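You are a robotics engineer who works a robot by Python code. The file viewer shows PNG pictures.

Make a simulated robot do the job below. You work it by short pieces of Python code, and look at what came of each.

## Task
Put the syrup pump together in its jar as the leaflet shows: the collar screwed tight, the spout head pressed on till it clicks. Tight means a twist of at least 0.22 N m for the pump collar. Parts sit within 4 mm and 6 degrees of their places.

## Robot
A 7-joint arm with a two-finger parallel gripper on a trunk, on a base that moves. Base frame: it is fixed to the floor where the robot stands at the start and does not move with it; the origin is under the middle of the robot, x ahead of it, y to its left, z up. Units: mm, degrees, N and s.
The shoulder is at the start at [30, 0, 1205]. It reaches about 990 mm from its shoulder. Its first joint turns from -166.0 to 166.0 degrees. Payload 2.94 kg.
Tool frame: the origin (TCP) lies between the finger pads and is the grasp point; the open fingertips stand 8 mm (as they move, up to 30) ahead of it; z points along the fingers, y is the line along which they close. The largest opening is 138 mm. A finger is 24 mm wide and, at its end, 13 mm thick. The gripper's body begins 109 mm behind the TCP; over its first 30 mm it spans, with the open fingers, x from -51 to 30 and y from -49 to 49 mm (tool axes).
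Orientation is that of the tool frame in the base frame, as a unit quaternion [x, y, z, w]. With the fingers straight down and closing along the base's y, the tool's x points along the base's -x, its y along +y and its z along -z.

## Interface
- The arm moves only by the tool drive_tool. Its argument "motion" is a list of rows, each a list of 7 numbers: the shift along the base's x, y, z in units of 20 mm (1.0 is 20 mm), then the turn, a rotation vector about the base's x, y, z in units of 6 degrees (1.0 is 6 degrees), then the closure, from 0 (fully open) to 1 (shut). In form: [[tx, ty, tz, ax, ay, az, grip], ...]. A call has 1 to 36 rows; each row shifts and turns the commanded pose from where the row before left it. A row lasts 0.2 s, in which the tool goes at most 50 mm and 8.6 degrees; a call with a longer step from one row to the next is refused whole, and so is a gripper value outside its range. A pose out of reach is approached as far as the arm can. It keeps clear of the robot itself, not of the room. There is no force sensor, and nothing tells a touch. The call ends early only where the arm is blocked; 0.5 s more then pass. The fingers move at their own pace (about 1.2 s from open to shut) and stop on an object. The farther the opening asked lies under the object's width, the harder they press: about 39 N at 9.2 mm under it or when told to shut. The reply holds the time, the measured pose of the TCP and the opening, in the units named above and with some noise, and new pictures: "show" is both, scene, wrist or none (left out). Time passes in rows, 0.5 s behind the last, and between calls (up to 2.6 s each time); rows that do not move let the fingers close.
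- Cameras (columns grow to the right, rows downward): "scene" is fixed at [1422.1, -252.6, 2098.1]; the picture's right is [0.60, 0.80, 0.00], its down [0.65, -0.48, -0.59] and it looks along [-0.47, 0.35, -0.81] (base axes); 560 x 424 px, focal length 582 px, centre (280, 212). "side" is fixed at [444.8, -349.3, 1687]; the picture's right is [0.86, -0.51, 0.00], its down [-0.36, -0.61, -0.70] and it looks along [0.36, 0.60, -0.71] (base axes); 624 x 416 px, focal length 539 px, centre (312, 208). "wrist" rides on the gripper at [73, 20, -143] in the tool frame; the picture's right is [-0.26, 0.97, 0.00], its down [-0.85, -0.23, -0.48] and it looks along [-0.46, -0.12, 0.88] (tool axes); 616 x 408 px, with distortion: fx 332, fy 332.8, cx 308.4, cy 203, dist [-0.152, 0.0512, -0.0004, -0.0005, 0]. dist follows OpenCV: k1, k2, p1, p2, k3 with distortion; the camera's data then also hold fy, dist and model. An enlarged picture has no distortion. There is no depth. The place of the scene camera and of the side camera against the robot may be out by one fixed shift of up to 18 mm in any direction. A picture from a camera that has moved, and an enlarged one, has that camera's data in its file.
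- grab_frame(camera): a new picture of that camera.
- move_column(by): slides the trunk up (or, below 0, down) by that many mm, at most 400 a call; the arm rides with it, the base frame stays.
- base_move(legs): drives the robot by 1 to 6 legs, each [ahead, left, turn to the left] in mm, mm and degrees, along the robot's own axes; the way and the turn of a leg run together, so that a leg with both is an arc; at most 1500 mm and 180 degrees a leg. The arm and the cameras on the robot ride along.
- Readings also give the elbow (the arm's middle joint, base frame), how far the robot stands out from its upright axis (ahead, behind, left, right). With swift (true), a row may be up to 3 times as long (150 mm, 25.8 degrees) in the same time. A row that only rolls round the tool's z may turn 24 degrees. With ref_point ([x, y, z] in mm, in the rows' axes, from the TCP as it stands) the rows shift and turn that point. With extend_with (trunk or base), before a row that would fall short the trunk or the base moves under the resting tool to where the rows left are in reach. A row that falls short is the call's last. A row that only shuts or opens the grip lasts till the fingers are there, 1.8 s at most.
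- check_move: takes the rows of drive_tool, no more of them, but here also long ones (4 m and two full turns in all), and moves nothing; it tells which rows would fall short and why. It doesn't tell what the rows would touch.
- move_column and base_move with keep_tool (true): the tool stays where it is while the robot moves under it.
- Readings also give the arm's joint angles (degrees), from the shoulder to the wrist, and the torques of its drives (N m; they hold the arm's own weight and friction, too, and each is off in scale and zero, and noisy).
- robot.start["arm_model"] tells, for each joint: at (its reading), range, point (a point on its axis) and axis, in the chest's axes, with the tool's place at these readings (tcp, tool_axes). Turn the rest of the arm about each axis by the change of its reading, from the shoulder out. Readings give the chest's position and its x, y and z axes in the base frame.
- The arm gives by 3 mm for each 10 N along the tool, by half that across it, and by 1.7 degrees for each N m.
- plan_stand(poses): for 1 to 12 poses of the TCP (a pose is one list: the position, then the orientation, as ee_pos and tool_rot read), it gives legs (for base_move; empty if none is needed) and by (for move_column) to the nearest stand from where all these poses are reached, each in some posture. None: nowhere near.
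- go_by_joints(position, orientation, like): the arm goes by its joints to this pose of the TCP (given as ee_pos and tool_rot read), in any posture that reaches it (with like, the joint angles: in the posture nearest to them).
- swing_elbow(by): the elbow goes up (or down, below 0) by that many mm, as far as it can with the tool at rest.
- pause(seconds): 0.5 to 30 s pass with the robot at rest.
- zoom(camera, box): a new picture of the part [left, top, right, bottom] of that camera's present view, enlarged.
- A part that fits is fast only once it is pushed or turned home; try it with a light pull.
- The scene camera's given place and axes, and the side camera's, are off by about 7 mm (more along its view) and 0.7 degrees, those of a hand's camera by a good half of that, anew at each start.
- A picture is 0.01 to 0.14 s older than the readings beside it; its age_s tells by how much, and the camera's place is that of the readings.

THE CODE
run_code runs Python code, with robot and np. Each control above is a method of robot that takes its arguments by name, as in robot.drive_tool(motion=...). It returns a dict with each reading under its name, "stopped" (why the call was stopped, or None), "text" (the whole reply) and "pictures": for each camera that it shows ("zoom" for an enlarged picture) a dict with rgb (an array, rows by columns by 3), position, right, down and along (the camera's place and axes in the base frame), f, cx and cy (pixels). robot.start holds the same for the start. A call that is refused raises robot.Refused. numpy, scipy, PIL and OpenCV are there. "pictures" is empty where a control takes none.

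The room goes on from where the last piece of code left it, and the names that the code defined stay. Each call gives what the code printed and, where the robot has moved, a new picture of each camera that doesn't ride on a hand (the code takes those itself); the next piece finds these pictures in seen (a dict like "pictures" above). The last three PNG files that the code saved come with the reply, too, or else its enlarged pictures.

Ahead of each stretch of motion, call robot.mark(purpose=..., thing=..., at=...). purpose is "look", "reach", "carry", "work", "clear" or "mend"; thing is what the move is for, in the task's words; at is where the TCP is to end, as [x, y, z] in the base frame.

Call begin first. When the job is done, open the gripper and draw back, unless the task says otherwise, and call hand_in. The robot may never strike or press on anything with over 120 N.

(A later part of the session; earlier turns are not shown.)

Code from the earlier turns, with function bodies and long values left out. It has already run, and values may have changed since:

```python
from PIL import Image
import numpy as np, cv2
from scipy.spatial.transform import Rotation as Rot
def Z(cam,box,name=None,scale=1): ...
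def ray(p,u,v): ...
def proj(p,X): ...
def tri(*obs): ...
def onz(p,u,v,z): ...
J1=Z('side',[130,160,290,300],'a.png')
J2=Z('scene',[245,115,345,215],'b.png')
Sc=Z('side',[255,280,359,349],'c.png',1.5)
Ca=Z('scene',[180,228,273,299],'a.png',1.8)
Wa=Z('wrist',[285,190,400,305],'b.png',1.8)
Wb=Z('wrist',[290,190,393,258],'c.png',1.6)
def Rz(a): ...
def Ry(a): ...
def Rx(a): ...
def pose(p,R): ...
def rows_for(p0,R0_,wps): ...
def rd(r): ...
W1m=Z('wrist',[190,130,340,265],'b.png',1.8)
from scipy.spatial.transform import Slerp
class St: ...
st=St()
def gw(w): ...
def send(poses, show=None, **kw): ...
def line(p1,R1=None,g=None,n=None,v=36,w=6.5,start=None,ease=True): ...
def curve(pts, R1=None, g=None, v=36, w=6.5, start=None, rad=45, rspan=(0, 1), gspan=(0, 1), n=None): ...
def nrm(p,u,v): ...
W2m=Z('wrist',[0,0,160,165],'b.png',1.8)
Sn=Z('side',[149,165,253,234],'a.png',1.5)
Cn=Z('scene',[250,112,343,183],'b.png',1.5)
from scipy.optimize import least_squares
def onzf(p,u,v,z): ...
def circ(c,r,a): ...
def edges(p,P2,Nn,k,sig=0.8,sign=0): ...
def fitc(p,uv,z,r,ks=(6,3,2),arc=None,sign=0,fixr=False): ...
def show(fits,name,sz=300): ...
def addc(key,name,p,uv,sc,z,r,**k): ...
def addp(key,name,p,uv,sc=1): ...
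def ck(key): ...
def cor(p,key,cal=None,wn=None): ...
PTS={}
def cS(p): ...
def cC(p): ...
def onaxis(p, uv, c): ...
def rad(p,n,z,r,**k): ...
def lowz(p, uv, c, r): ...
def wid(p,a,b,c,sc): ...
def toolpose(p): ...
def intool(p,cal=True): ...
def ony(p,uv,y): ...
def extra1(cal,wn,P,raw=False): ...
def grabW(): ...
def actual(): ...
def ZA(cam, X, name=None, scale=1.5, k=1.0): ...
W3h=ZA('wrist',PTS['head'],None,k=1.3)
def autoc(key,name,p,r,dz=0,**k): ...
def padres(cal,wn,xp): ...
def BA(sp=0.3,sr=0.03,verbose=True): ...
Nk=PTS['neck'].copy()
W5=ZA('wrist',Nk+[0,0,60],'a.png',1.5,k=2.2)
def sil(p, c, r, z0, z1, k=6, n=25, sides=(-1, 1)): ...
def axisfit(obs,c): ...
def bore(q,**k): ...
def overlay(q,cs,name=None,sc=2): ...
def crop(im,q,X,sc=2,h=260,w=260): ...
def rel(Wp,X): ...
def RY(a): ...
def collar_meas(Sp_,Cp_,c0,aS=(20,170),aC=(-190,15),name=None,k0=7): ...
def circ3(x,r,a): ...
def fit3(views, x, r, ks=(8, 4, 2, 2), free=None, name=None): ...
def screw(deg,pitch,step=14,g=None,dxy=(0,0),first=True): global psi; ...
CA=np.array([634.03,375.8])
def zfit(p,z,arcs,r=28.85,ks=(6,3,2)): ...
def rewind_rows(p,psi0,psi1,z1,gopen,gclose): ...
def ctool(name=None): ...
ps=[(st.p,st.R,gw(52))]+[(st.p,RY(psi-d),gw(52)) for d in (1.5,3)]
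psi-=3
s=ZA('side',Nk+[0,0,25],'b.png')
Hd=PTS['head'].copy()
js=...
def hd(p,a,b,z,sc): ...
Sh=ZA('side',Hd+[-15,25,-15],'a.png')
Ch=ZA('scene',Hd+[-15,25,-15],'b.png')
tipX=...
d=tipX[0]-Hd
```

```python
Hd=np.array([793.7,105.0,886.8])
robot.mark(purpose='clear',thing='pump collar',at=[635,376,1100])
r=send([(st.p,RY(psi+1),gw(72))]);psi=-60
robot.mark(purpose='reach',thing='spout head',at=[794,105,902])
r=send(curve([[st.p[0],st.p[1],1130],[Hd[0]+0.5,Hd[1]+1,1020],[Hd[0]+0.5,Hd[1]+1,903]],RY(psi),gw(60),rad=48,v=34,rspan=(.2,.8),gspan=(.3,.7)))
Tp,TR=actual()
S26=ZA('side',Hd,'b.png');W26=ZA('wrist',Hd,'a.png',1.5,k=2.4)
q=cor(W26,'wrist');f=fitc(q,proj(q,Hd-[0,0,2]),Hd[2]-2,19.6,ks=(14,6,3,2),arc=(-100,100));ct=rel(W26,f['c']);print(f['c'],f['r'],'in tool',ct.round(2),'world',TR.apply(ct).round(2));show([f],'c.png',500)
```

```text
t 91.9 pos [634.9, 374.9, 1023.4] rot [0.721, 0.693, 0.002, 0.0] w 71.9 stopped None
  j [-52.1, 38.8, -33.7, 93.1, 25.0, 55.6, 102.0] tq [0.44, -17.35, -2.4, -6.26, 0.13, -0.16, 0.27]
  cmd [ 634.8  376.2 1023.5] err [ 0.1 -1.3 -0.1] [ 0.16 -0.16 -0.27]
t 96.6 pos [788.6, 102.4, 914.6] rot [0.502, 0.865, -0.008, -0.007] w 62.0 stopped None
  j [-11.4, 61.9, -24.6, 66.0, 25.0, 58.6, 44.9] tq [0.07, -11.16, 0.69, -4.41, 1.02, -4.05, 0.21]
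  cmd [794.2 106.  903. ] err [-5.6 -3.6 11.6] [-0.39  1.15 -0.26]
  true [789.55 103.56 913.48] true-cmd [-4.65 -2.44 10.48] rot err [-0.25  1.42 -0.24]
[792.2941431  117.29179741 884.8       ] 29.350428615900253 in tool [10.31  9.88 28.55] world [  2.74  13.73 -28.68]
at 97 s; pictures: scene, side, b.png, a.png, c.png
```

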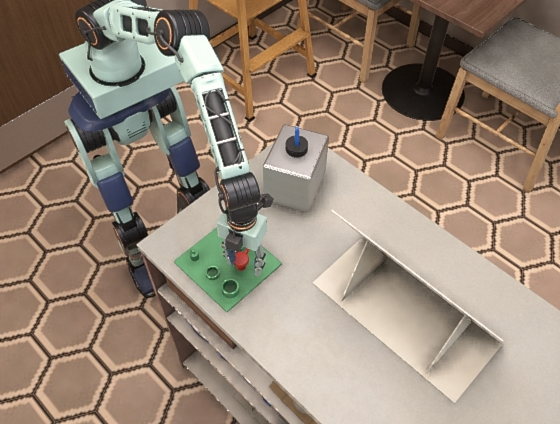

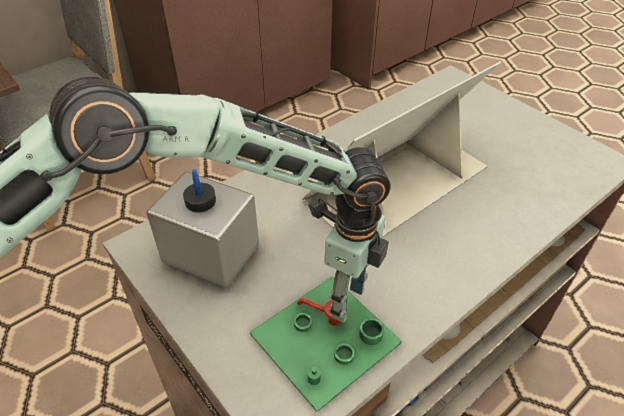

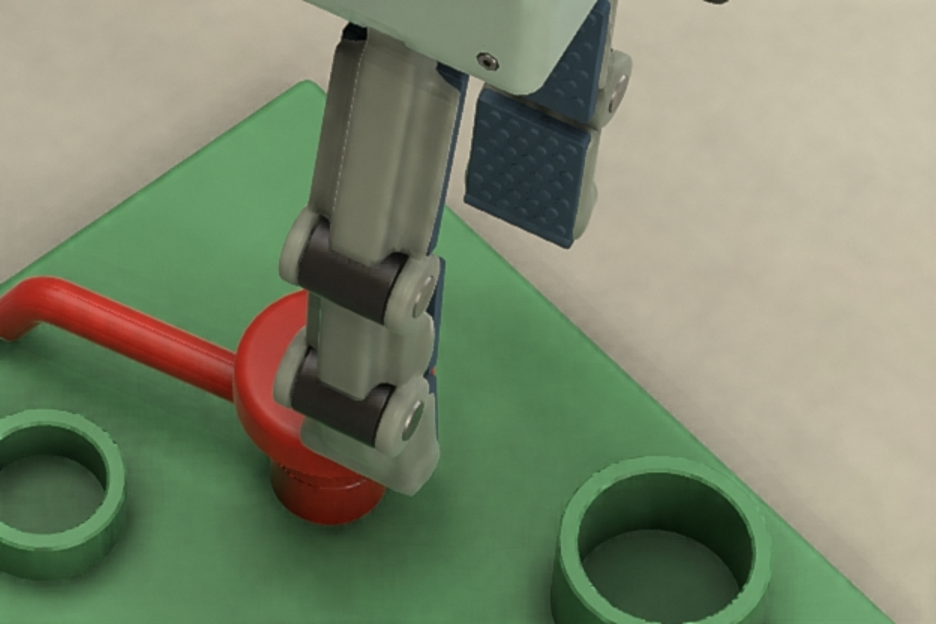

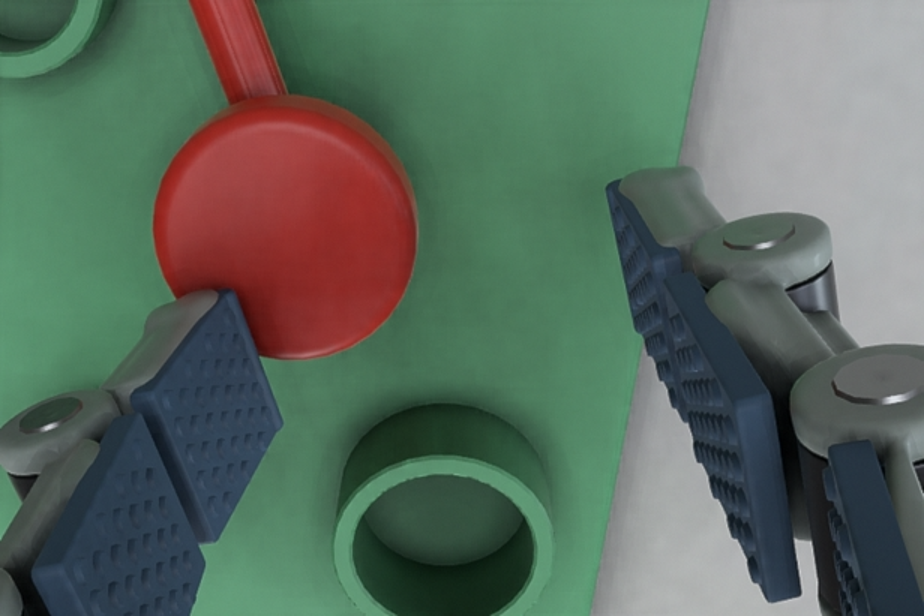

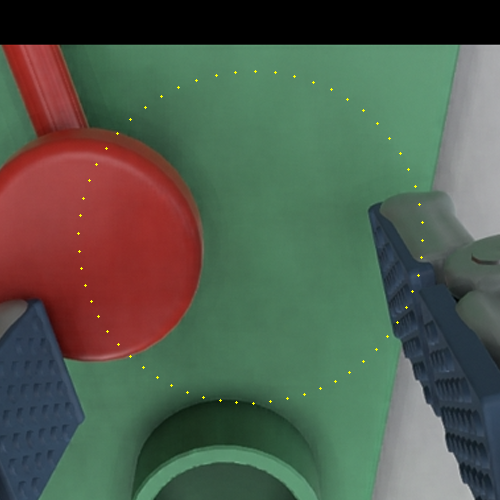

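```python
print(st.last['text'])
robot.mark(purpose='mend',thing='spout head',at=[792,105,930])
p0=st.p.copy()
r=send([(p0+d,st.R,st.g) for d in ([-1,-0.5,6],[-2,-1,14],[-2,-1,22],[-2,-1,27])]);Tp,TR=actual()
H0=np.array([766,111,886.8])
S27=ZA('side',H0+[-10,15,-10],'b.png');W27=ZA('wrist',H0+[-8,15,0],'a.png',1.5,k=2.6);C27=ZA('scene',H0+[-10,15,-10],'c.png')
```

```text
clock: 96.6
ee_pos: [788.6, 102.4, 914.6]
tool_rot: [0.502, 0.865, -0.008, -0.007]
width: 62.0
joint angles: [-11.4, 61.9, -24.6, 66.0, 25.0, 58.6, 44.9]
joint torques: [0.07, -11.16, 0.69, -4.41, 1.02, -4.05, 0.21]
elbow: [493.5, 175.7, 1348.8]
joints allow a turn about the tool's z of: [140.0, -250.0]
trunk travel left (down, up): [-425.0, 29.0]
robot x, y, heading: [138.7, 124.8, -0.3]
stands out: [713.0, 283.0, 283.0, 283.0]
chest position: [134.3, 125.8, 1205.8]
chest axes: [[1.0, -0.0047, 0.0033], [0.0047, 1.0, -0.0001], [-0.0033, 0.0001, 1.0]]
t 97.6 pos [792.8, 104.2, 929.7] rot [0.502, 0.865, 0.002, 0.001] w 60.2 stopped None
  j [-11.6, 59.2, -24.4, 68.4, 25.1, 57.3, 44.2] tq [1.59, -21.28, -1.99, -6.35, -0.01, -0.13, 0.26]
  cmd [792.2 105.  930. ] err [ 0.6 -0.8 -0.3] [ 0.14 -0.21 -0.26]
  true [793.03 103.97 928.3 ] true-cmd [ 0.83 -1.03 -1.7 ] rot err [ 0.19 -0.13 -0.15]
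at 98 s; pictures: scene, side, b.png, a.png, c.png
```

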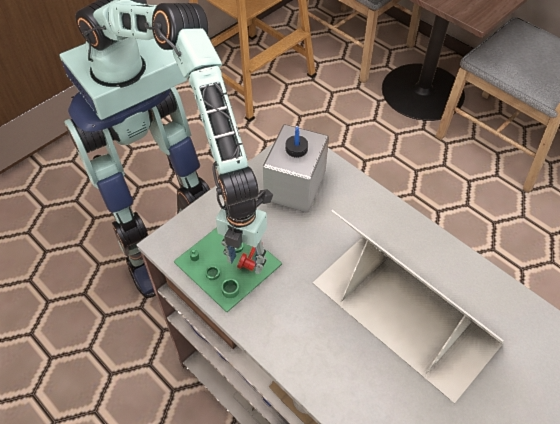

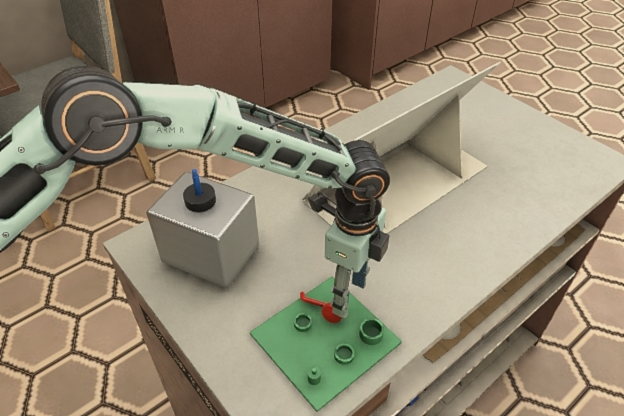

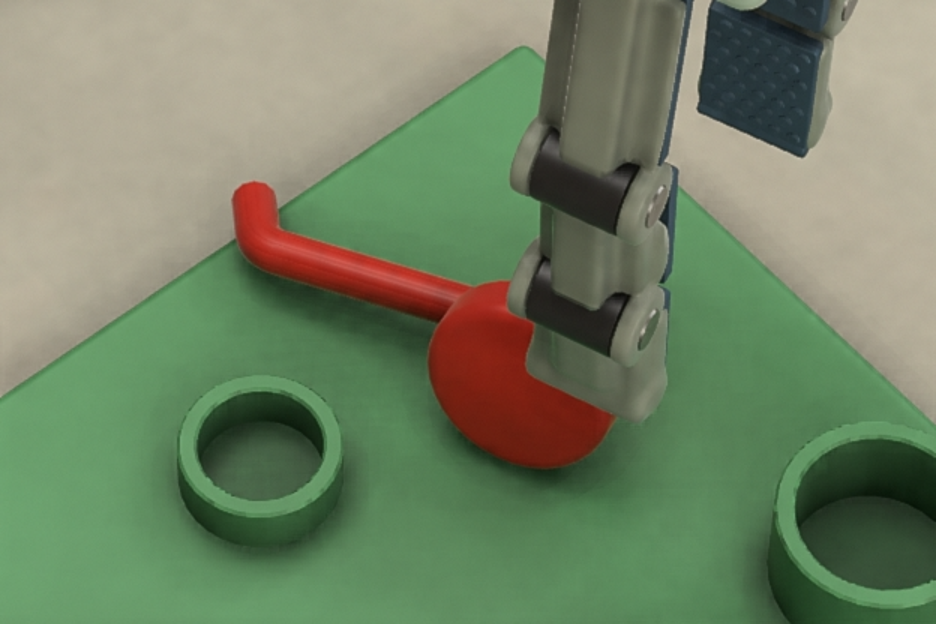

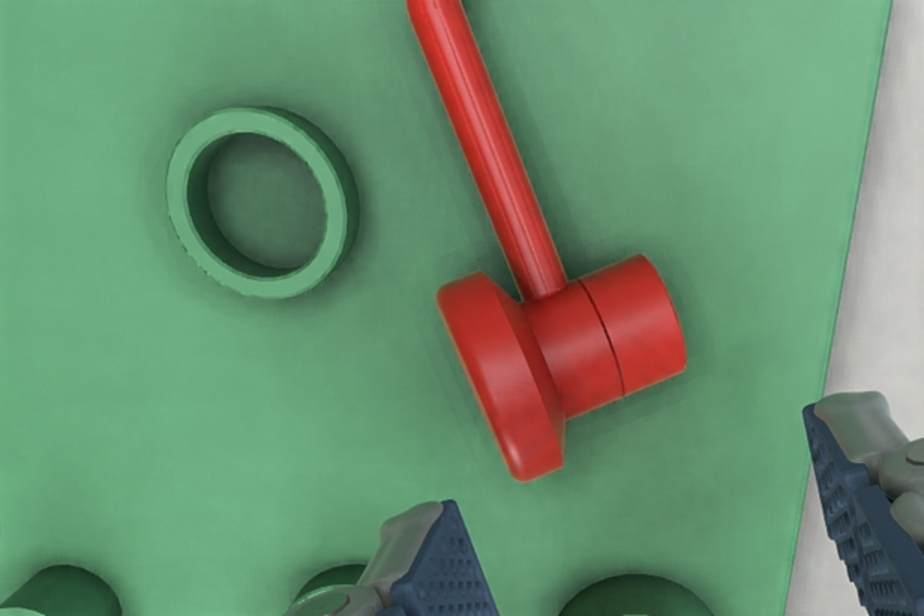

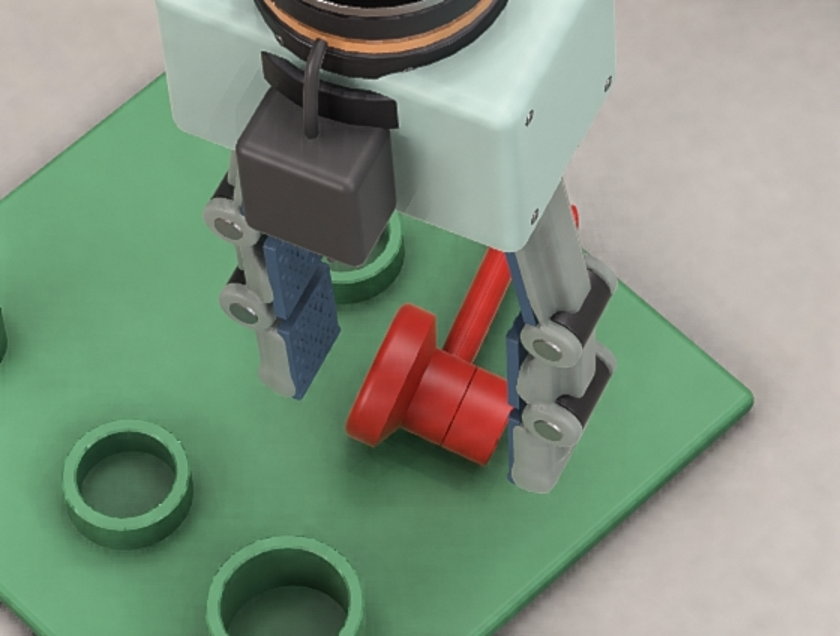

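```python
qW=cor(W27,'wrist')
seam=tri((qW,602/1.5,339.5/1.5),(cC(C27),459.5/1.5,404.5/1.5));capc=tri((qW,501/1.5,378/1.5),(cC(C27),391/1.5,375/1.5));print(seam,capc)
a=capc[0]-seam[0];print(np.linalg.norm(a),np.degrees(np.arctan2(a[1],a[0])),np.degrees(np.arcsin(a[2]/np.linalg.norm(a))))
W28=ZA('wrist',[745,160,858],'a.png',1.5,k=2.2);W28b=ZA('wrist',[772,112,865],'b.png',1.5,k=1.3)
Image.fromarray(grabW()['rgb']).save('c.png')
```

```text
(array([779. , 123.6, 863.6]), [0.8, 0.8]) (array([761.7, 112.5, 867. ]), [0.5, 0.5])
20.834106652314087 -147.31501847927433 9.392332949431687
at 98 s; pictures: a.png, b.png, c.png
```

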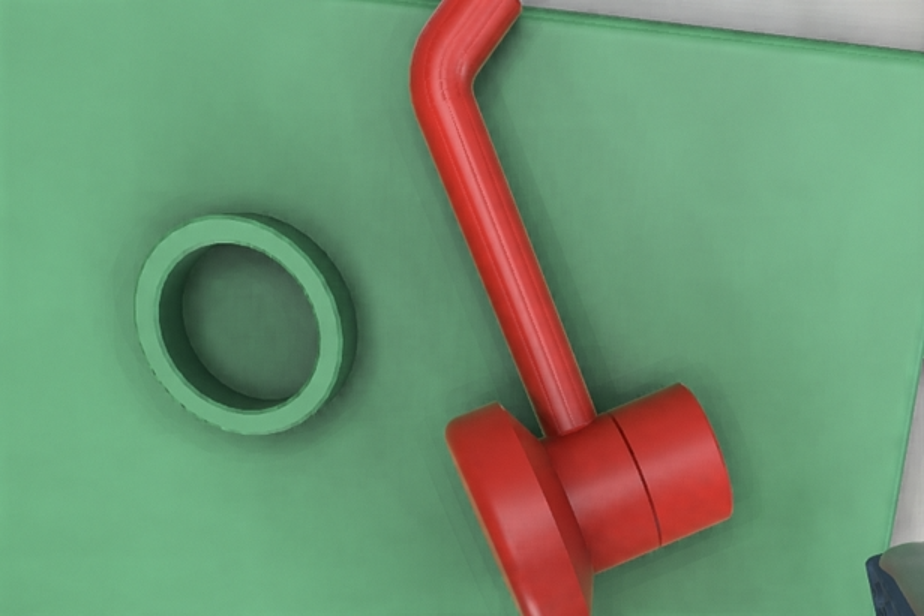

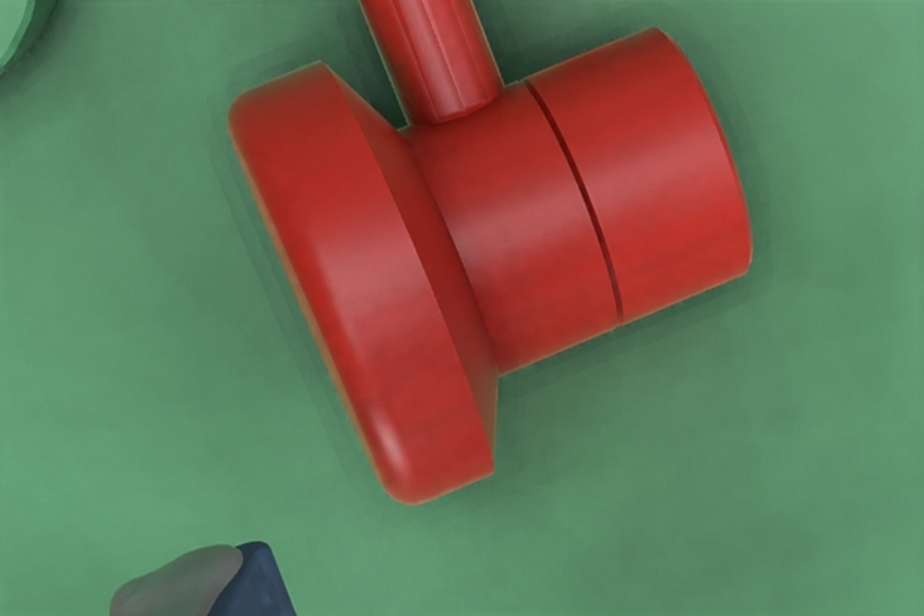

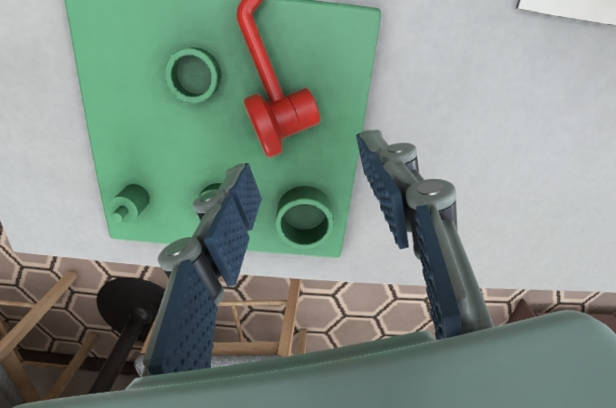

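```python
from skimage import measure as _m
```

```text
Traceback (most recent call last):
  File "code63", line 2, in <module>
    from skimage import measure as _m
ModuleNotFoundError: No module named 'skimage'
at 98 s; pictures: none, as the robot has not moved
```

```python
def redpts(p,step=3):
    im=p['rgb'].astype(float);s=(im[...,0]-np.maximum(im[...,1],im[...,2]))/(im.sum(2)/3+25)
    s=cv2.resize(s.astype(np.float32),None,fx=2,fy=2,interpolation=cv2.INTER_LINEAR)
    m=(s>0.30).astype(np.uint8);m=cv2.morphologyEx(m,cv2.MORPH_CLOSE,np.ones((5,5),np.uint8))
    cs,_=cv2.findContours(m,cv2.RETR_EXTERNAL,cv2.CHAIN_APPROX_NONE)
    P=np.concatenate([c[::step*2,0] for c in cs if cv2.contourArea(c)>300]).astype(float);P=(P+.5)/2
    h,w_=im.shape[:2];return P[(P[:,0]>2)&(P[:,0]<w_-2)&(P[:,1]>2)&(P[:,1]<h-2)]
SH=np.array([11.8,19.7,28.5,38.6,2.5,4.3,22.,62.,17.,73.,5.5]) # r1,r2,h1,h2,round,rs,hs,rho_e,h_e,rho_t,h_t
def sdf(X,s):
    r=np.hypot(X[...,0],X[...,1]);z=X[...,2]
    def cyl(R_,z0,z1,rr):
        a=r-(R_-rr);b=np.abs(z-(z0+z1)/2)-((z1-z0)/2-rr);return np.hypot(np.maximum(a,0),np.maximum(b,0))+np.minimum(np.maximum(a,b),0)-rr
    def cap(A,B,R_):
        A=np.array(A);B=np.array(B);t=np.clip(((X-A)@(B-A))/((B-A)@(B-A)),0,1);return np.linalg.norm(X-A-t[...,None]*(B-A),axis=-1)-R_
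    c2=np.maximum(cyl(s[1],s[2]-10,s[3],s[4]),s[2]-z)
    return np.minimum.reduce([cyl(s[0],0,s[2]+2,0.4),c2,cap([0,0,s[6]],[s[7],0,s[8]],s[5]),cap([s[7],0,s[8]],[s[9],0,s[10]],s[5])])
def prep(p,step=3):
    P=redpts(p,step);D=np.array([ray(p,*u)[1] for u in P]);return dict(p=p,P=P,D=D,o=np.array(p['position']))
def silres(v,c,R,s,shift=0,bias=0):
    o=R.inv().apply(v['o']+shift-c);D=R.inv().apply(v['D']);t0=(np.array([20,0,20])-o)@D.T
    T=t0[:,None]+np.arange(-70,70,2.)[None];d=sdf(o+T[...,None]*D[:,None],s);tb=T[np.arange(len(D)),d.argmin(1)]
    T=tb[:,None]+np.arange(-2,2.01,.2)[None];return sdf(o+T[...,None]*D[:,None],s).min(1)-bias
def drawfit(vs,c,R,s,name,shifts=None):
    ims=[]
    for i,v in enumerate(vs):
        e=silres(v,c,R,s,0 if shifts is None else shifts[i]);im=v['p']['rgb'].copy()
        for u,ee in zip(v['P'],e):cv2.circle(im,(int(u[0]),int(u[1])),1,(255,255,0) if abs(ee)<.4 else((0,0,255) if ee<0 else (0,255,255)),-1)
        ims.append(cv2.resize(im,(616,420)))
    if len(ims)%2 and len(ims)>3:ims.append(0*ims[0])
    Image.fromarray(np.hstack(ims) if len(ims)<4 else np.vstack([np.hstack(ims[:len(ims)//2]),np.hstack(ims[len(ims)//2:])])).save(name)
def frame(a,s):
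    a=np.array(a,float);a/=np.linalg.norm(a);s=np.array(s,float);s-=a*(s@a);s/=np.linalg.norm(s);return Rot.from_matrix(np.stack([s,np.cross(a,s),a],1))
def dirv(h,e):h,e=np.radians([h,e]);return np.array([np.cos(e)*np.cos(h),np.cos(e)*np.sin(h),np.sin(e)])
def he(v):return np.degrees([np.arctan2(v[1],v[0]),np.arcsin(v[2]/np.linalg.norm(v))]).round(2)
VU=[prep(x,4) for x in (cS(Sh),cC(Ch),cor(W2m,'W2'),cor(Wa,'W0'))];VL=[prep(x,4) for x in (cS(S27),cC(C27),cor(W28,'wrist'),cor(W28b,'wrist'))]
cU=np.array([793.7,105,848.2]);RU=Rz(119.9);RL=frame(dirv(213,14),dirv(123,-8));cL=np.array([779,123.6,863.6])-RL.apply([0,0,13])
def fun(x):
    s=x[12:23];out=[silres(v,cU+x[:3],Rot.from_rotvec(x[3:6],degrees=True)*RU,s) for v in VU]
    out+=[silres(v,cL+x[6:9],Rot.from_rotvec(x[9:12],degrees=True)*RL,s,x[23:26] if i>1 else 0) for i,v in enumerate(VL)]
    return np.concatenate(out+[x[23:26]*0.3])
x=np.r_[np.zeros(12),SH,0,0,0]
for fs in (1.0,0.2):x=least_squares(fun,x,loss='cauchy',f_scale=fs,diff_step=None,max_nfev=25,x_scale=1.0).x
SH=x[12:23];cU2=cU+x[:3];RU2=Rot.from_rotvec(x[3:6],degrees=True)*RU;cL2=cL+x[6:9];RL2=Rot.from_rotvec(x[9:12],degrees=True)*RL
print(SH.round(2),x[23:].round(2));print('up',cU2.round(2),he(RU2.apply([0,0,1])),he(RU2.apply([1,0,0])))
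print('lying',cL2.round(2),'axis',he(RL2.apply([0,0,1])),'spout',he(RL2.apply([1,0,0])),'cap centre',(cL2+RL2.apply([0,0,(SH[2]+SH[3])/2])).round(2))
drawfit(VU,cU2,RU2,SH,'a.png');drawfit(VL,cL2,RL2,SH,'b.png',[0,0,x[23:],x[23:]])
```

```text
[11.77 19.63 29.2  39.69  2.55  4.52 19.88 65.85 19.96 73.3   7.71] [-1.09 -0.44 -0.45]
up [794.09 104.55 847.83] [142.55  89.53] [119.77  -0.43]
lying [788.89 130.66 858.76] axis [-146.3    14.57] spout [125.31  -6.14] cap centre [761.15 112.16 867.43]
at 98 s; pictures: a.png, b.png
```

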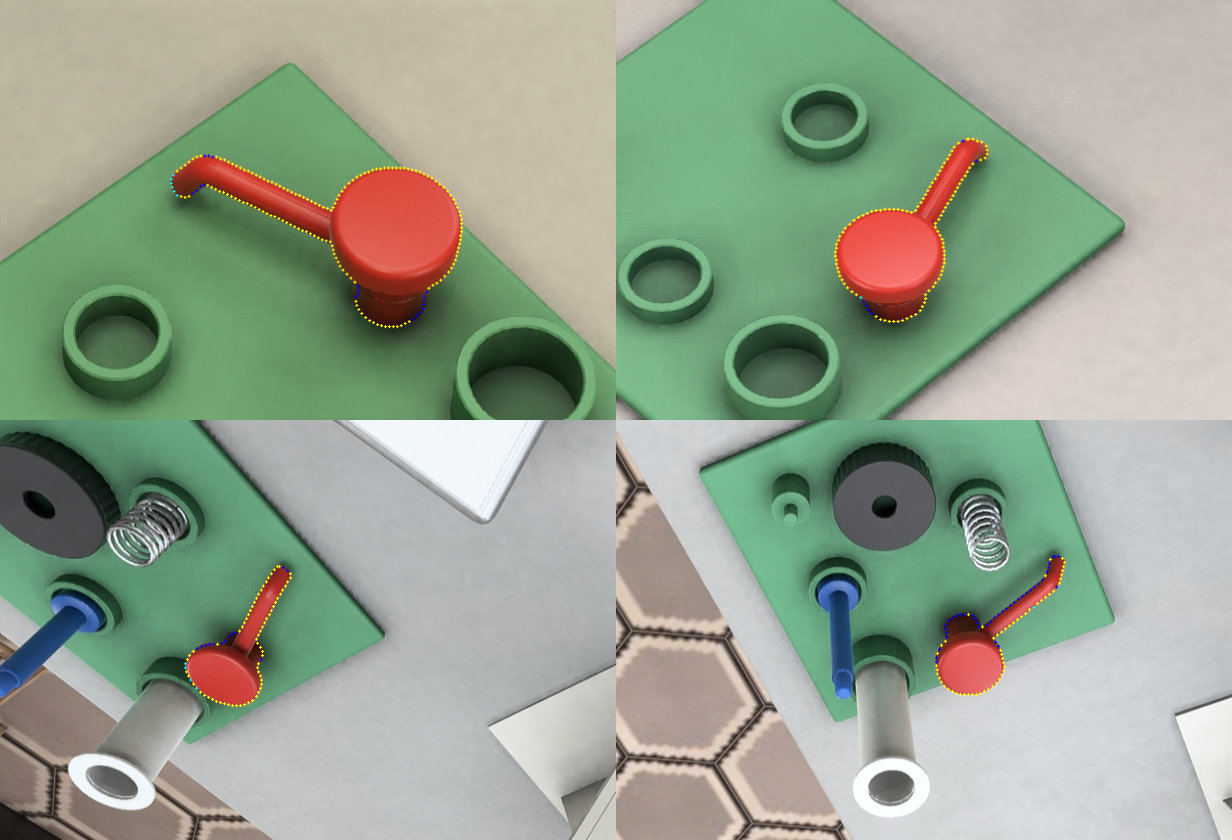

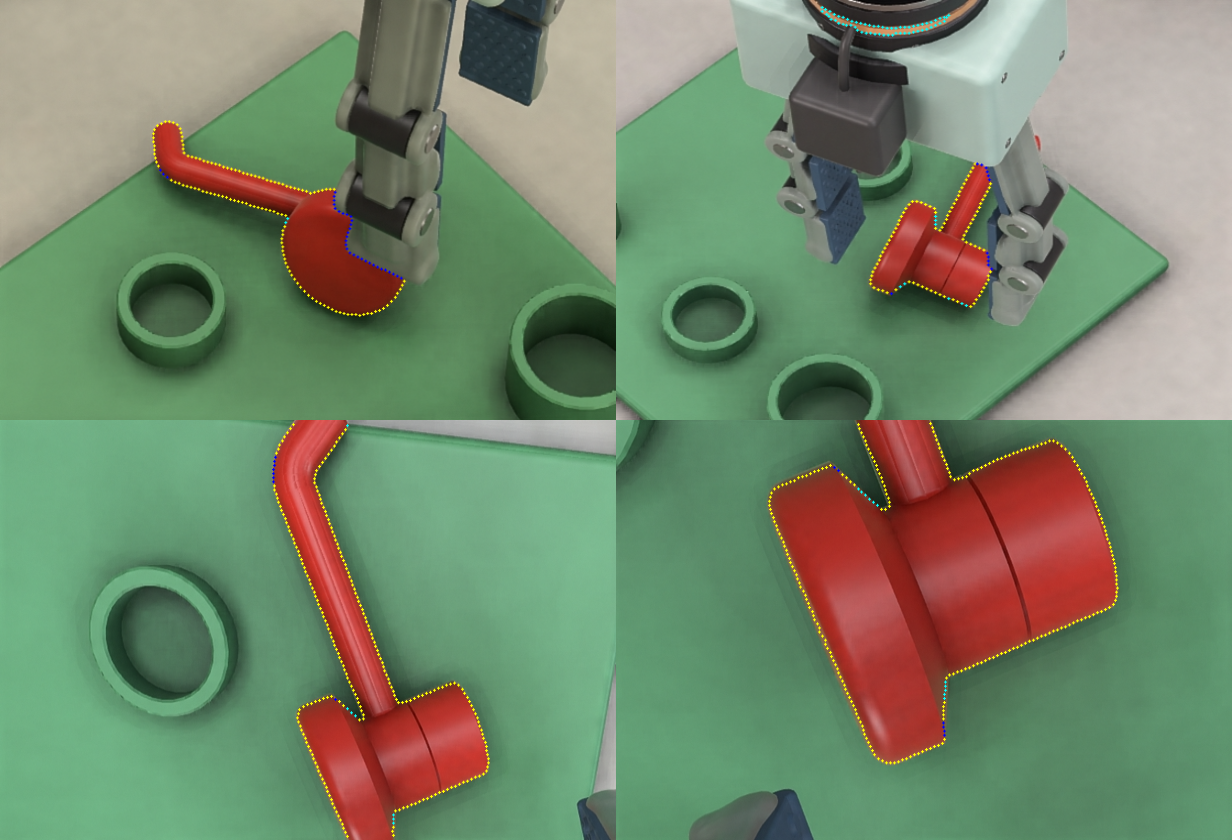

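```python
capL=cL2+RL2.apply([0,0,34.4]);aL=RL2.apply([0,0,1]);hh=he(aL)[0]
b=dirv(hh,35);xt=dirv(hh+180,55);zt=-b;Rg=Rot.from_matrix(np.stack([xt,np.cross(zt,xt),zt],1))
Pg=capL+22.6*b+4*xt;Ppre=Pg+38*b
def gpts(w_):
    P=[];tip=29.6 if w_<45 else 28.2
    for s in (-1,1):
        for x_ in (-12,0,12):
            for y_ in (0,13):
                for z_ in np.arange(tip,-45,-6):P.append([x_,s*(w_/2+y_),z_])
        for zc_ in (tip-38,tip-75):
            for x_ in (-16,16):
                for a_ in np.linspace(0,6.28,10):P.append([x_,s*(w_/2+12+10*np.cos(a_)),zc_+10*np.sin(a_)])
    for x_ in np.linspace(-51,30,6):
        for y_ in np.linspace(-49,49,7):
            for z_ in (-109,-139):P.append([x_,y_,z_])
    for x_,y_,z_ in [(-75,-20,-135),(-75,20,-135),(-75,0,-190),(95,40,-135),(95,0,-135),(-45,0,-270)]:P.append([x_,y_,z_])
    return np.array(P,float)
CYL=[((710.4,130),17.5,863),((740.2,38.6),18.5,863),((804.6,48.9),21.5,872),((672.9,28.2),11.5,881)]
def clear(p,R,w_,head=True):
    X=p+R.apply(gpts(w_));d={'mat':(X[:,2]-848).min()}
    for i,(c,r_,z_) in enumerate(CYL):d['h%d'%i]=np.hypot(np.maximum(np.linalg.norm(X[:,:2]-c,axis=1)-r_,0),np.maximum(X[:,2]-z_,0)).min()
    if head:d['head']=sdf(RL2.inv().apply(X-cL2),SH).min()
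    return {k:round(float(v),1) for k,v in d.items()}
print(Pg.round(1),Ppre.round(1));print(clear(Pg,Rg,58),clear(Pg,Rg,39.4),clear(Ppre,Rg,58))
ps1=curve([[775,102,965],Ppre+45*b+[0,0,18],Ppre],Rg,gw(60),rad=30,v=18,w=6,rspan=(.08,.8))
print(len(ps1),[min(clear(p,R,60).values()) for p,R,g in ps1])
# pose at the jar
RH=Rz(124.15);D=RH*RL2.inv();Rj=D*Rg
def tcp_for(c):return np.array(c)+D.apply(Pg-cL2)
print('lean',he(Rj.apply([0,0,-1])),tcp_for([634.2,375.2,1075]))
wps=[(p,R) for p,R,g in ps1[3::4]]+[(Ppre,Rg),(Pg,Rg),(Pg+[0,0,60],Rg)]
sl=Slerp([0,1],Rot.concatenate([Rg,Rj]))
for s_ in (.25,.5,.75,1):wps.append((Pg+[0,0,60]+(tcp_for([634.2,375.2,1100])-Pg-[0,0,60])*s_,sl(s_)))
wps+=[(tcp_for([634.2,375.2,1075]),Rj),(tcp_for([634.2,375.2,1020]),Rj)]
print(robot.check_move(motion=rows_for(st.p,st.R,wps))['text'])
```

```text
[747.7 103.2 883.7] [721.8  85.9 905.5]
{'mat': 9.7, 'h0': 5.0, 'h1': 14.7, 'h2': 13.3, 'h3': 23.7, 'head': 4.8} {'mat': 8.9, 'h0': 5.7, 'h1': 15.1, 'h2': 22.5, 'h3': 23.7, 'head': 0.4} {'mat': 31.5, 'h0': 16.5, 'h1': 19.1, 'h2': 26.9, 'h3': 40.7, 'head': 28.0}
32 [19.5, 21.9, 24.7, 28.1, 31.4, 34.5, 38.1, 42.0, 45.4, 48.5, 51.4, 53.9, 56.0, 55.2, 55.3, 56.3, 57.5, 57.6, 57.5, 56.5, 53.3, 48.1, 43.4, 39.5, 35.3, 31.5, 28.0, 24.9, 22.1, 19.8, 17.9, 16.5]
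lean [27.81 69.57] [ 644.4921642   380.6276317  1129.18312842]
every row is in reach
at 98 s; pictures: scene, side
```

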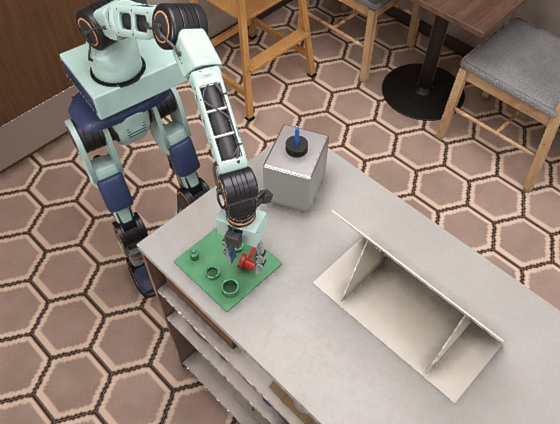

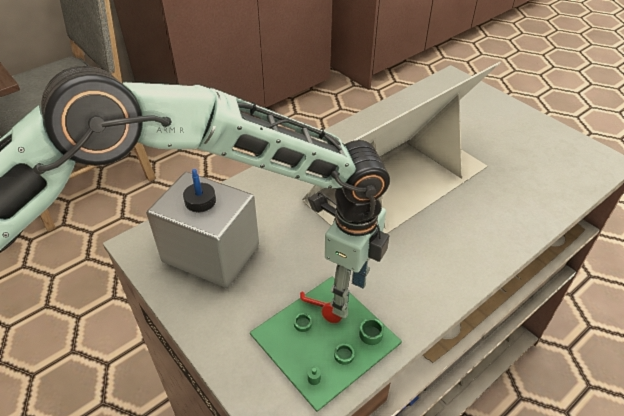

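```python
Ppre=Pg+50*b
robot.mark(purpose='mend',thing='spout head',at=[748,103,884])
ps1=curve([[775,102,965],Ppre+35*b+[0,0,18],Ppre],Rg,gw(60),rad=30,v=18,w=6.3,rspan=(.06,.85))
r=send(ps1);Tp,TR=actual()
S29=ZA('side',capL+[-10,10,10],'b.png');W29=ZA('wrist',capL+[0,10,0],'a.png',1.5,k=2.8);C29=ZA('scene',capL+[-10,10,10],'c.png')
```

```text
t 103.4 pos [713.3, 79.7, 910.4] rot [0.849, 0.255, 0.443, -0.133] w 60.2 stopped None
  j [25.3, 51.0, 0.6, 118.6, 114.4, 49.8, 11.4] tq [1.53, -18.49, 0.98, -3.07, 0.24, 1.7, 0.15]
  cmd [713.6  80.5 912.3] err [-0.3 -0.8 -1.9] [ 0.06 -0.09 -0.27]
  true [713.02  80.22 908.74] true-cmd [-0.61 -0.24 -3.6 ] rot err [ 0.11 -0.08 -0.22]
at 103 s; pictures: scene, side, b.png, a.png, c.png
```

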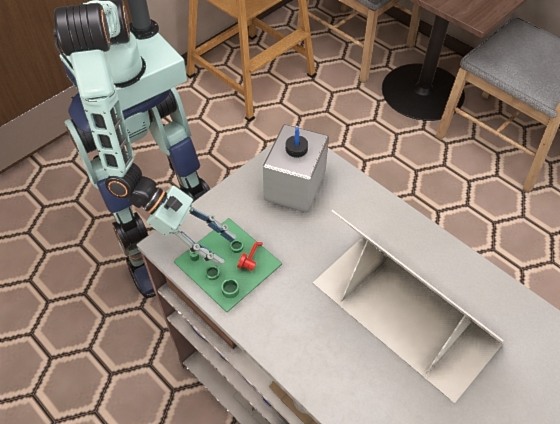

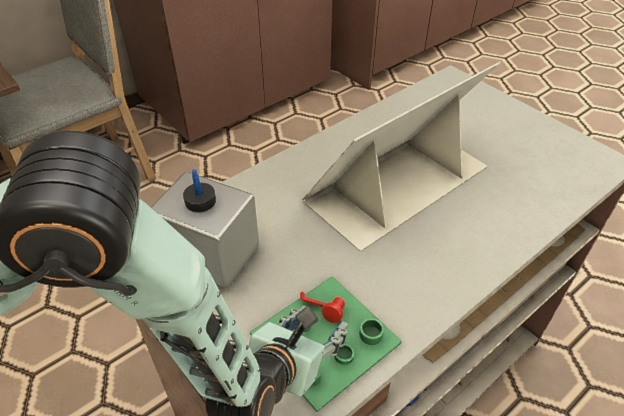

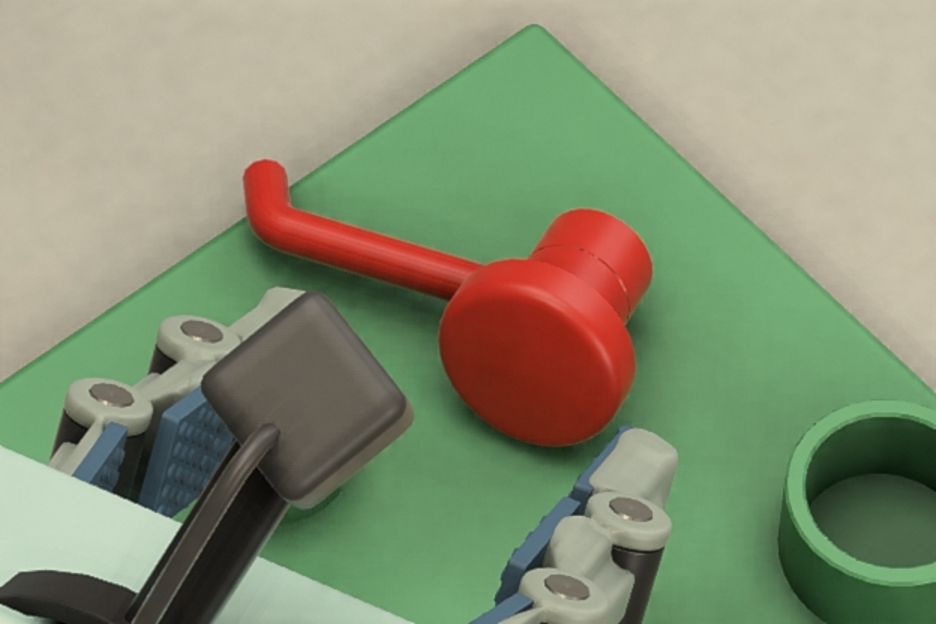

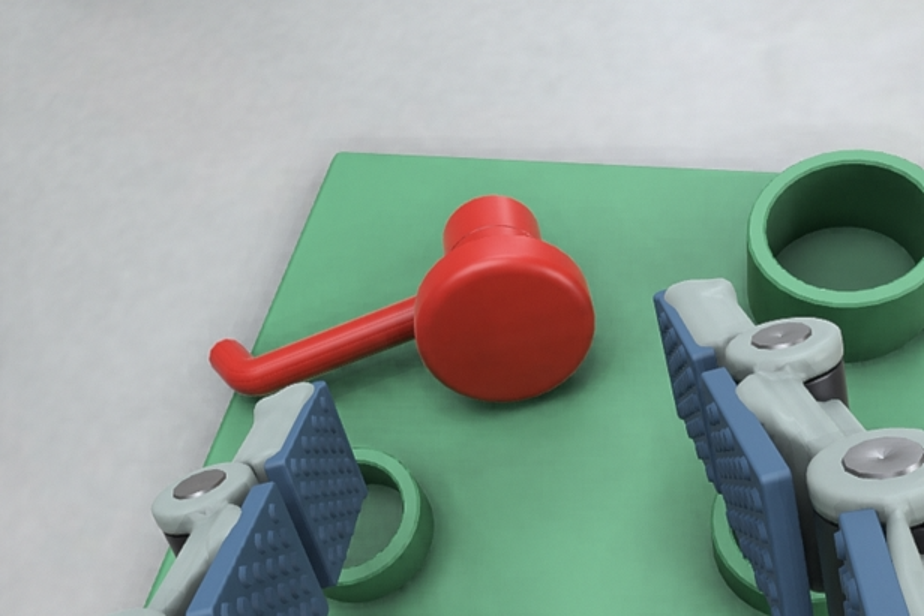

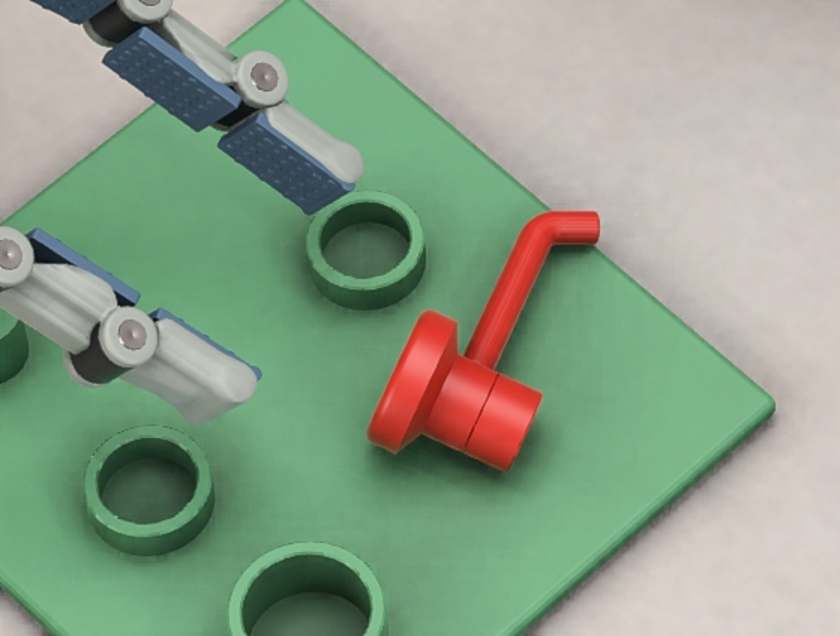

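```python
def fithead(vs,c,R,wrist=None,name=None,fss=(1.0,0.2),sw=0.3):
    def fun(x):
        out=[silres(v,c+x[:3],Rot.from_rotvec(x[3:6],degrees=True)*R,SH) for v in vs]
        if wrist:out+=[silres(v,c+x[:3],Rot.from_rotvec(x[3:6],degrees=True)*R,SH,x[6:9]) for v in wrist]
        return np.concatenate(out+[x[6:9]*sw])
    x=np.zeros(9)
    for fs in fss:x=least_squares(fun,x,loss='cauchy',f_scale=fs,max_nfev=30,diff_step=None).x
    c2=c+x[:3];R2=Rot.from_rotvec(x[3:6],degrees=True)*R
    print('head base',c2.round(2),'axis',he(R2.apply([0,0,1])),R2.apply([0,0,1]).round(3),'spout',he(R2.apply([1,0,0])),'wrist shift',x[6:9].round(2))
    if name:drawfit(vs+(wrist or []),c2,R2,SH,name,[0]*len(vs)+[x[6:9]]*len(wrist or []))
    return c2,R2,x[6:9]
cL2,RL2,sh=fithead([prep(cS(S29)),prep(cC(C29))],cL2,RL2,[prep(cor(W29,'wrist'))],'a.png')
print('TCP by wrist',(Tp+sh).round(2))
ob=[(cC(C29),(355,187),(11.9,-30.6,28.2)),(cC(C29),(309,215),(-11.9,-30.6,28.2)),(cC(C29),(262,375),(11.9,30.6,28.2)),(cS(S29),(625,426),(11.9,30.6,28.2))]
f=least_squares(lambda x:np.concatenate([proj(p,x+TR.apply(X))-(np.array(uv)+.5)/1.5 for p,uv,X in ob]),Tp);print('TCP by pads',f.x.round(2),f.fun.round(1),'cmd',st.p.round(2))
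capL=cL2+RL2.apply([0,0,34.4]);print(capL)
```

```text
head base [788.84 130.67 858.74] axis [-146.48   14.64] [-0.807 -0.534  0.253] spout [125.16  -6.27] wrist shift [-1.32 -0.57 -0.33]
TCP by wrist [711.7   79.65 908.41]
TCP by pads [712.31  79.9  909.09] [-2.5  3.2  0.7  0.8  0.5 -2.4 -0.8 -1.2] cmd [713.62  80.46 912.34]
[761.09462203 112.28722131 867.43210403]
at 103 s; pictures: a.png
```

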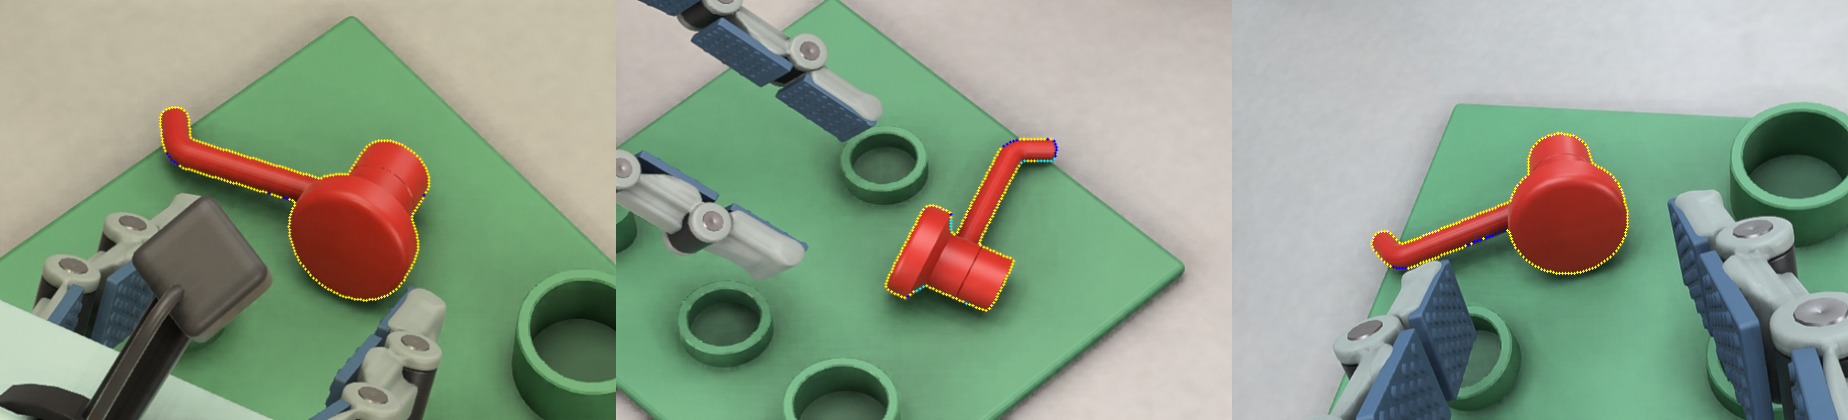

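```python
robot.mark(purpose='mend',thing='spout head',at=[748,103,884])
Pg=capL+22.6*b+4*xt
r=send(line(Pg+[1.4,0.6,3.3],Rg,n=7));Tp,TR=actual()
S30=ZA('side',capL+[-10,10,10],'b.png');W30=ZA('wrist',capL+[0,10,0],'a.png',1.5,k=2.8);C30=ZA('scene',capL+[-10,10,10],'c.png')
c_,R_,sh=fithead([prep(cS(S30)),prep(cC(C30))],cL2,RL2,[prep(cor(W30,'wrist'))],fss=(.4,.2))
print('TCP',(Tp+sh).round(2),'goal',Pg.round(2),'cap in tool',TR.inv().apply(capL-Tp-sh).round(2))
```

```text
t 105.2 pos [749.1, 101.7, 885.6] rot [0.85, 0.255, 0.442, -0.133] w 60.2 stopped None
  j [22.0, 55.9, 2.4, 112.3, 118.2, 47.1, 11.5] tq [0.92, -18.48, 0.99, -3.98, 0.2, 1.53, 0.29]
  cmd [749.  103.9 887. ] err [ 0.1 -2.2 -1.4] [ 0.01  0.05 -0.28]
  true [749.22 103.02 884.19] true-cmd [ 0.22 -0.87 -2.78] rot err [ 0.04 -0.1  -0.26]
head base [788.76 130.71 858.76] axis [-146.67   14.75] [-0.808 -0.531  0.255] spout [125.07  -6.61] wrist shift [-2.09 -0.04  0.09]
TCP [747.14 102.98 884.28] goal [747.6  103.29 883.67] cap in tool [-4.22 -0.08 23.4 ]
at 105 s; pictures: scene, side, b.png, a.png, c.png
```

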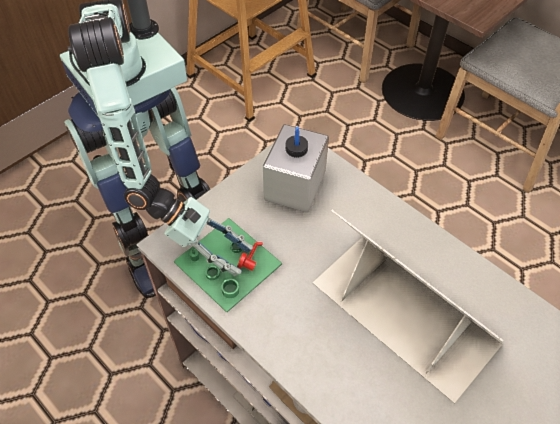

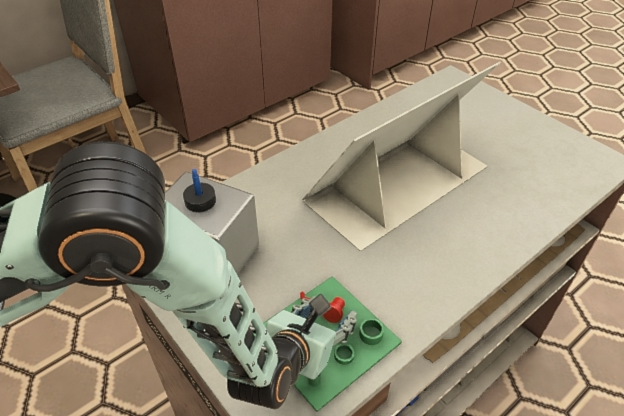

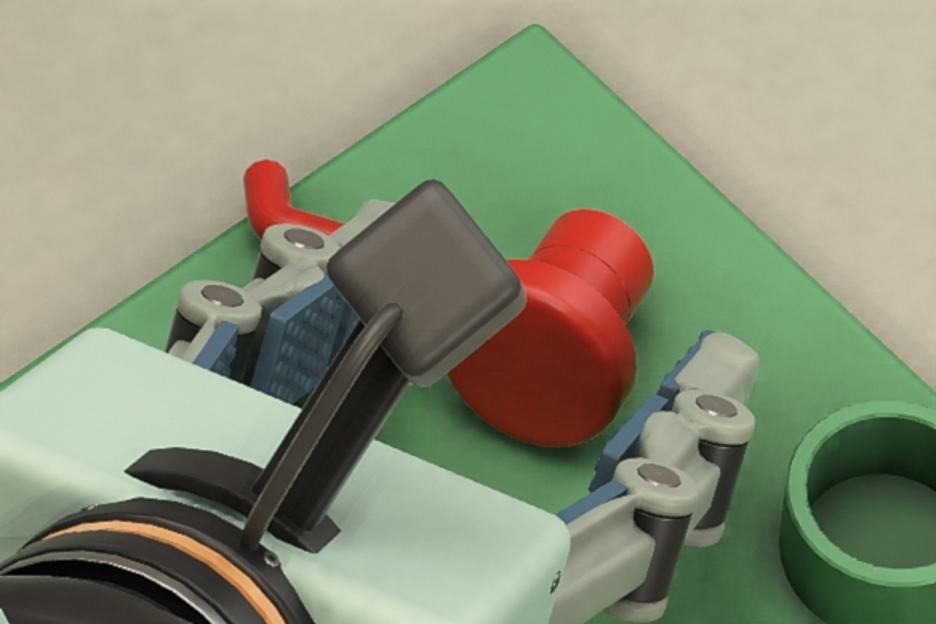

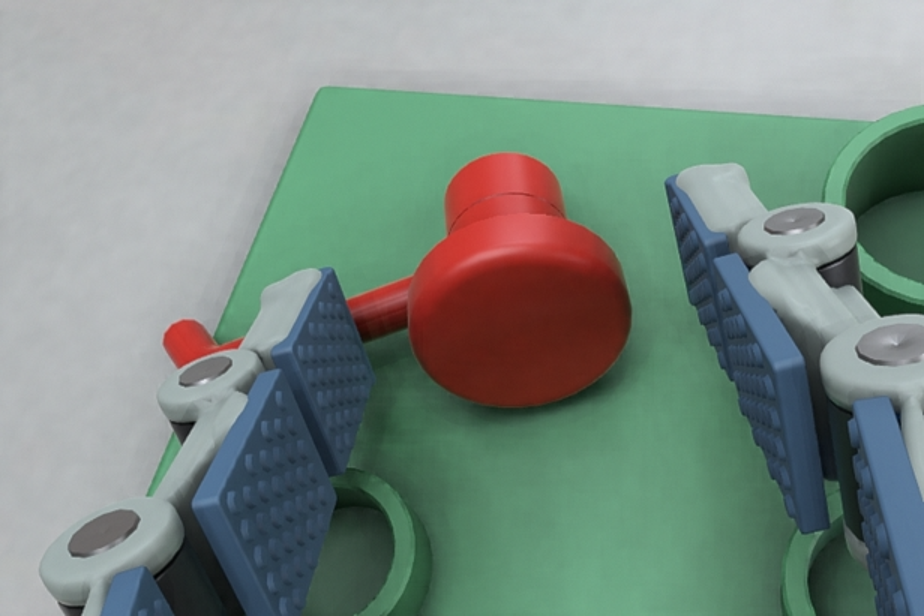

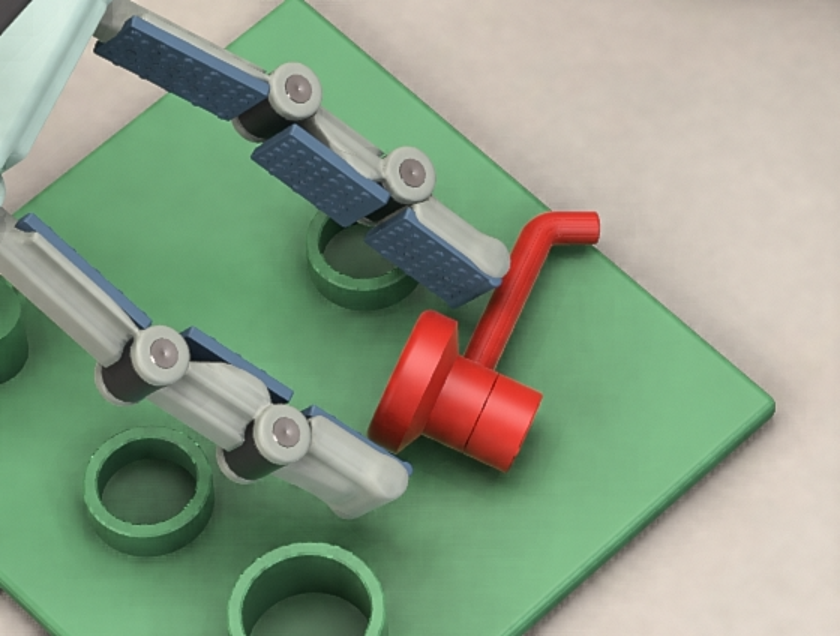

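```python
robot.mark(purpose='mend',thing='spout head',at=[748,103,884])
tg=st.p-0.7*b
r=send([(tg,Rg,gw(52)),(tg,Rg,gw(44)),(tg,Rg,gw(28))]);Tp,TR=actual()
S31=ZA('side',capL+[-10,10,10],'b.png');W31=ZA('wrist',capL+[0,10,0],'a.png',1.5,k=2.8);C31=ZA('scene',capL+[-10,10,10],'c.png')
cH,RHd,sh=fithead([prep(cS(S31)),prep(cC(C31))],cL2,RL2,[prep(cor(W31,'wrist'))],fss=(.6,.2))
cT=TR.inv().apply(cH-Tp-sh);RT=TR.inv()*RHd;print('base in tool',cT.round(2),'cap',(cT+RT.apply([0,0,34.4])).round(2),'axis in tool',RT.apply([0,0,1]).round(3))
```

```text
t 106.6 pos [750.8, 104.0, 885.8] rot [0.85, 0.256, 0.442, -0.133] w 39.6 stopped None
  j [21.9, 56.0, 2.5, 112.2, 118.3, 47.0, 11.5] tq [0.93, -18.71, 1.04, -3.38, 0.23, 1.59, 0.15]
  cmd [749.5 104.2 886.6] err [ 1.3 -0.2 -0.8] [-0.04  0.04 -0.18]
  true [750.35 103.36 885.85] true-cmd [ 0.87 -0.84 -0.72] rot err [ 0.05 -0.05 -0.22]
head base [788.99 130.52 858.75] axis [-146.3    14.57] [-0.805 -0.537  0.252] spout [125.33  -6.25] wrist shift [-2.02  0.1  -1.71]
base in tool [ 7.15 -0.13 54.58] cap [-4.820e+00 -1.000e-02  2.233e+01] axis in tool [-0.348  0.004 -0.938]
at 107 s; pictures: scene, side, b.png, a.png, c.png
```

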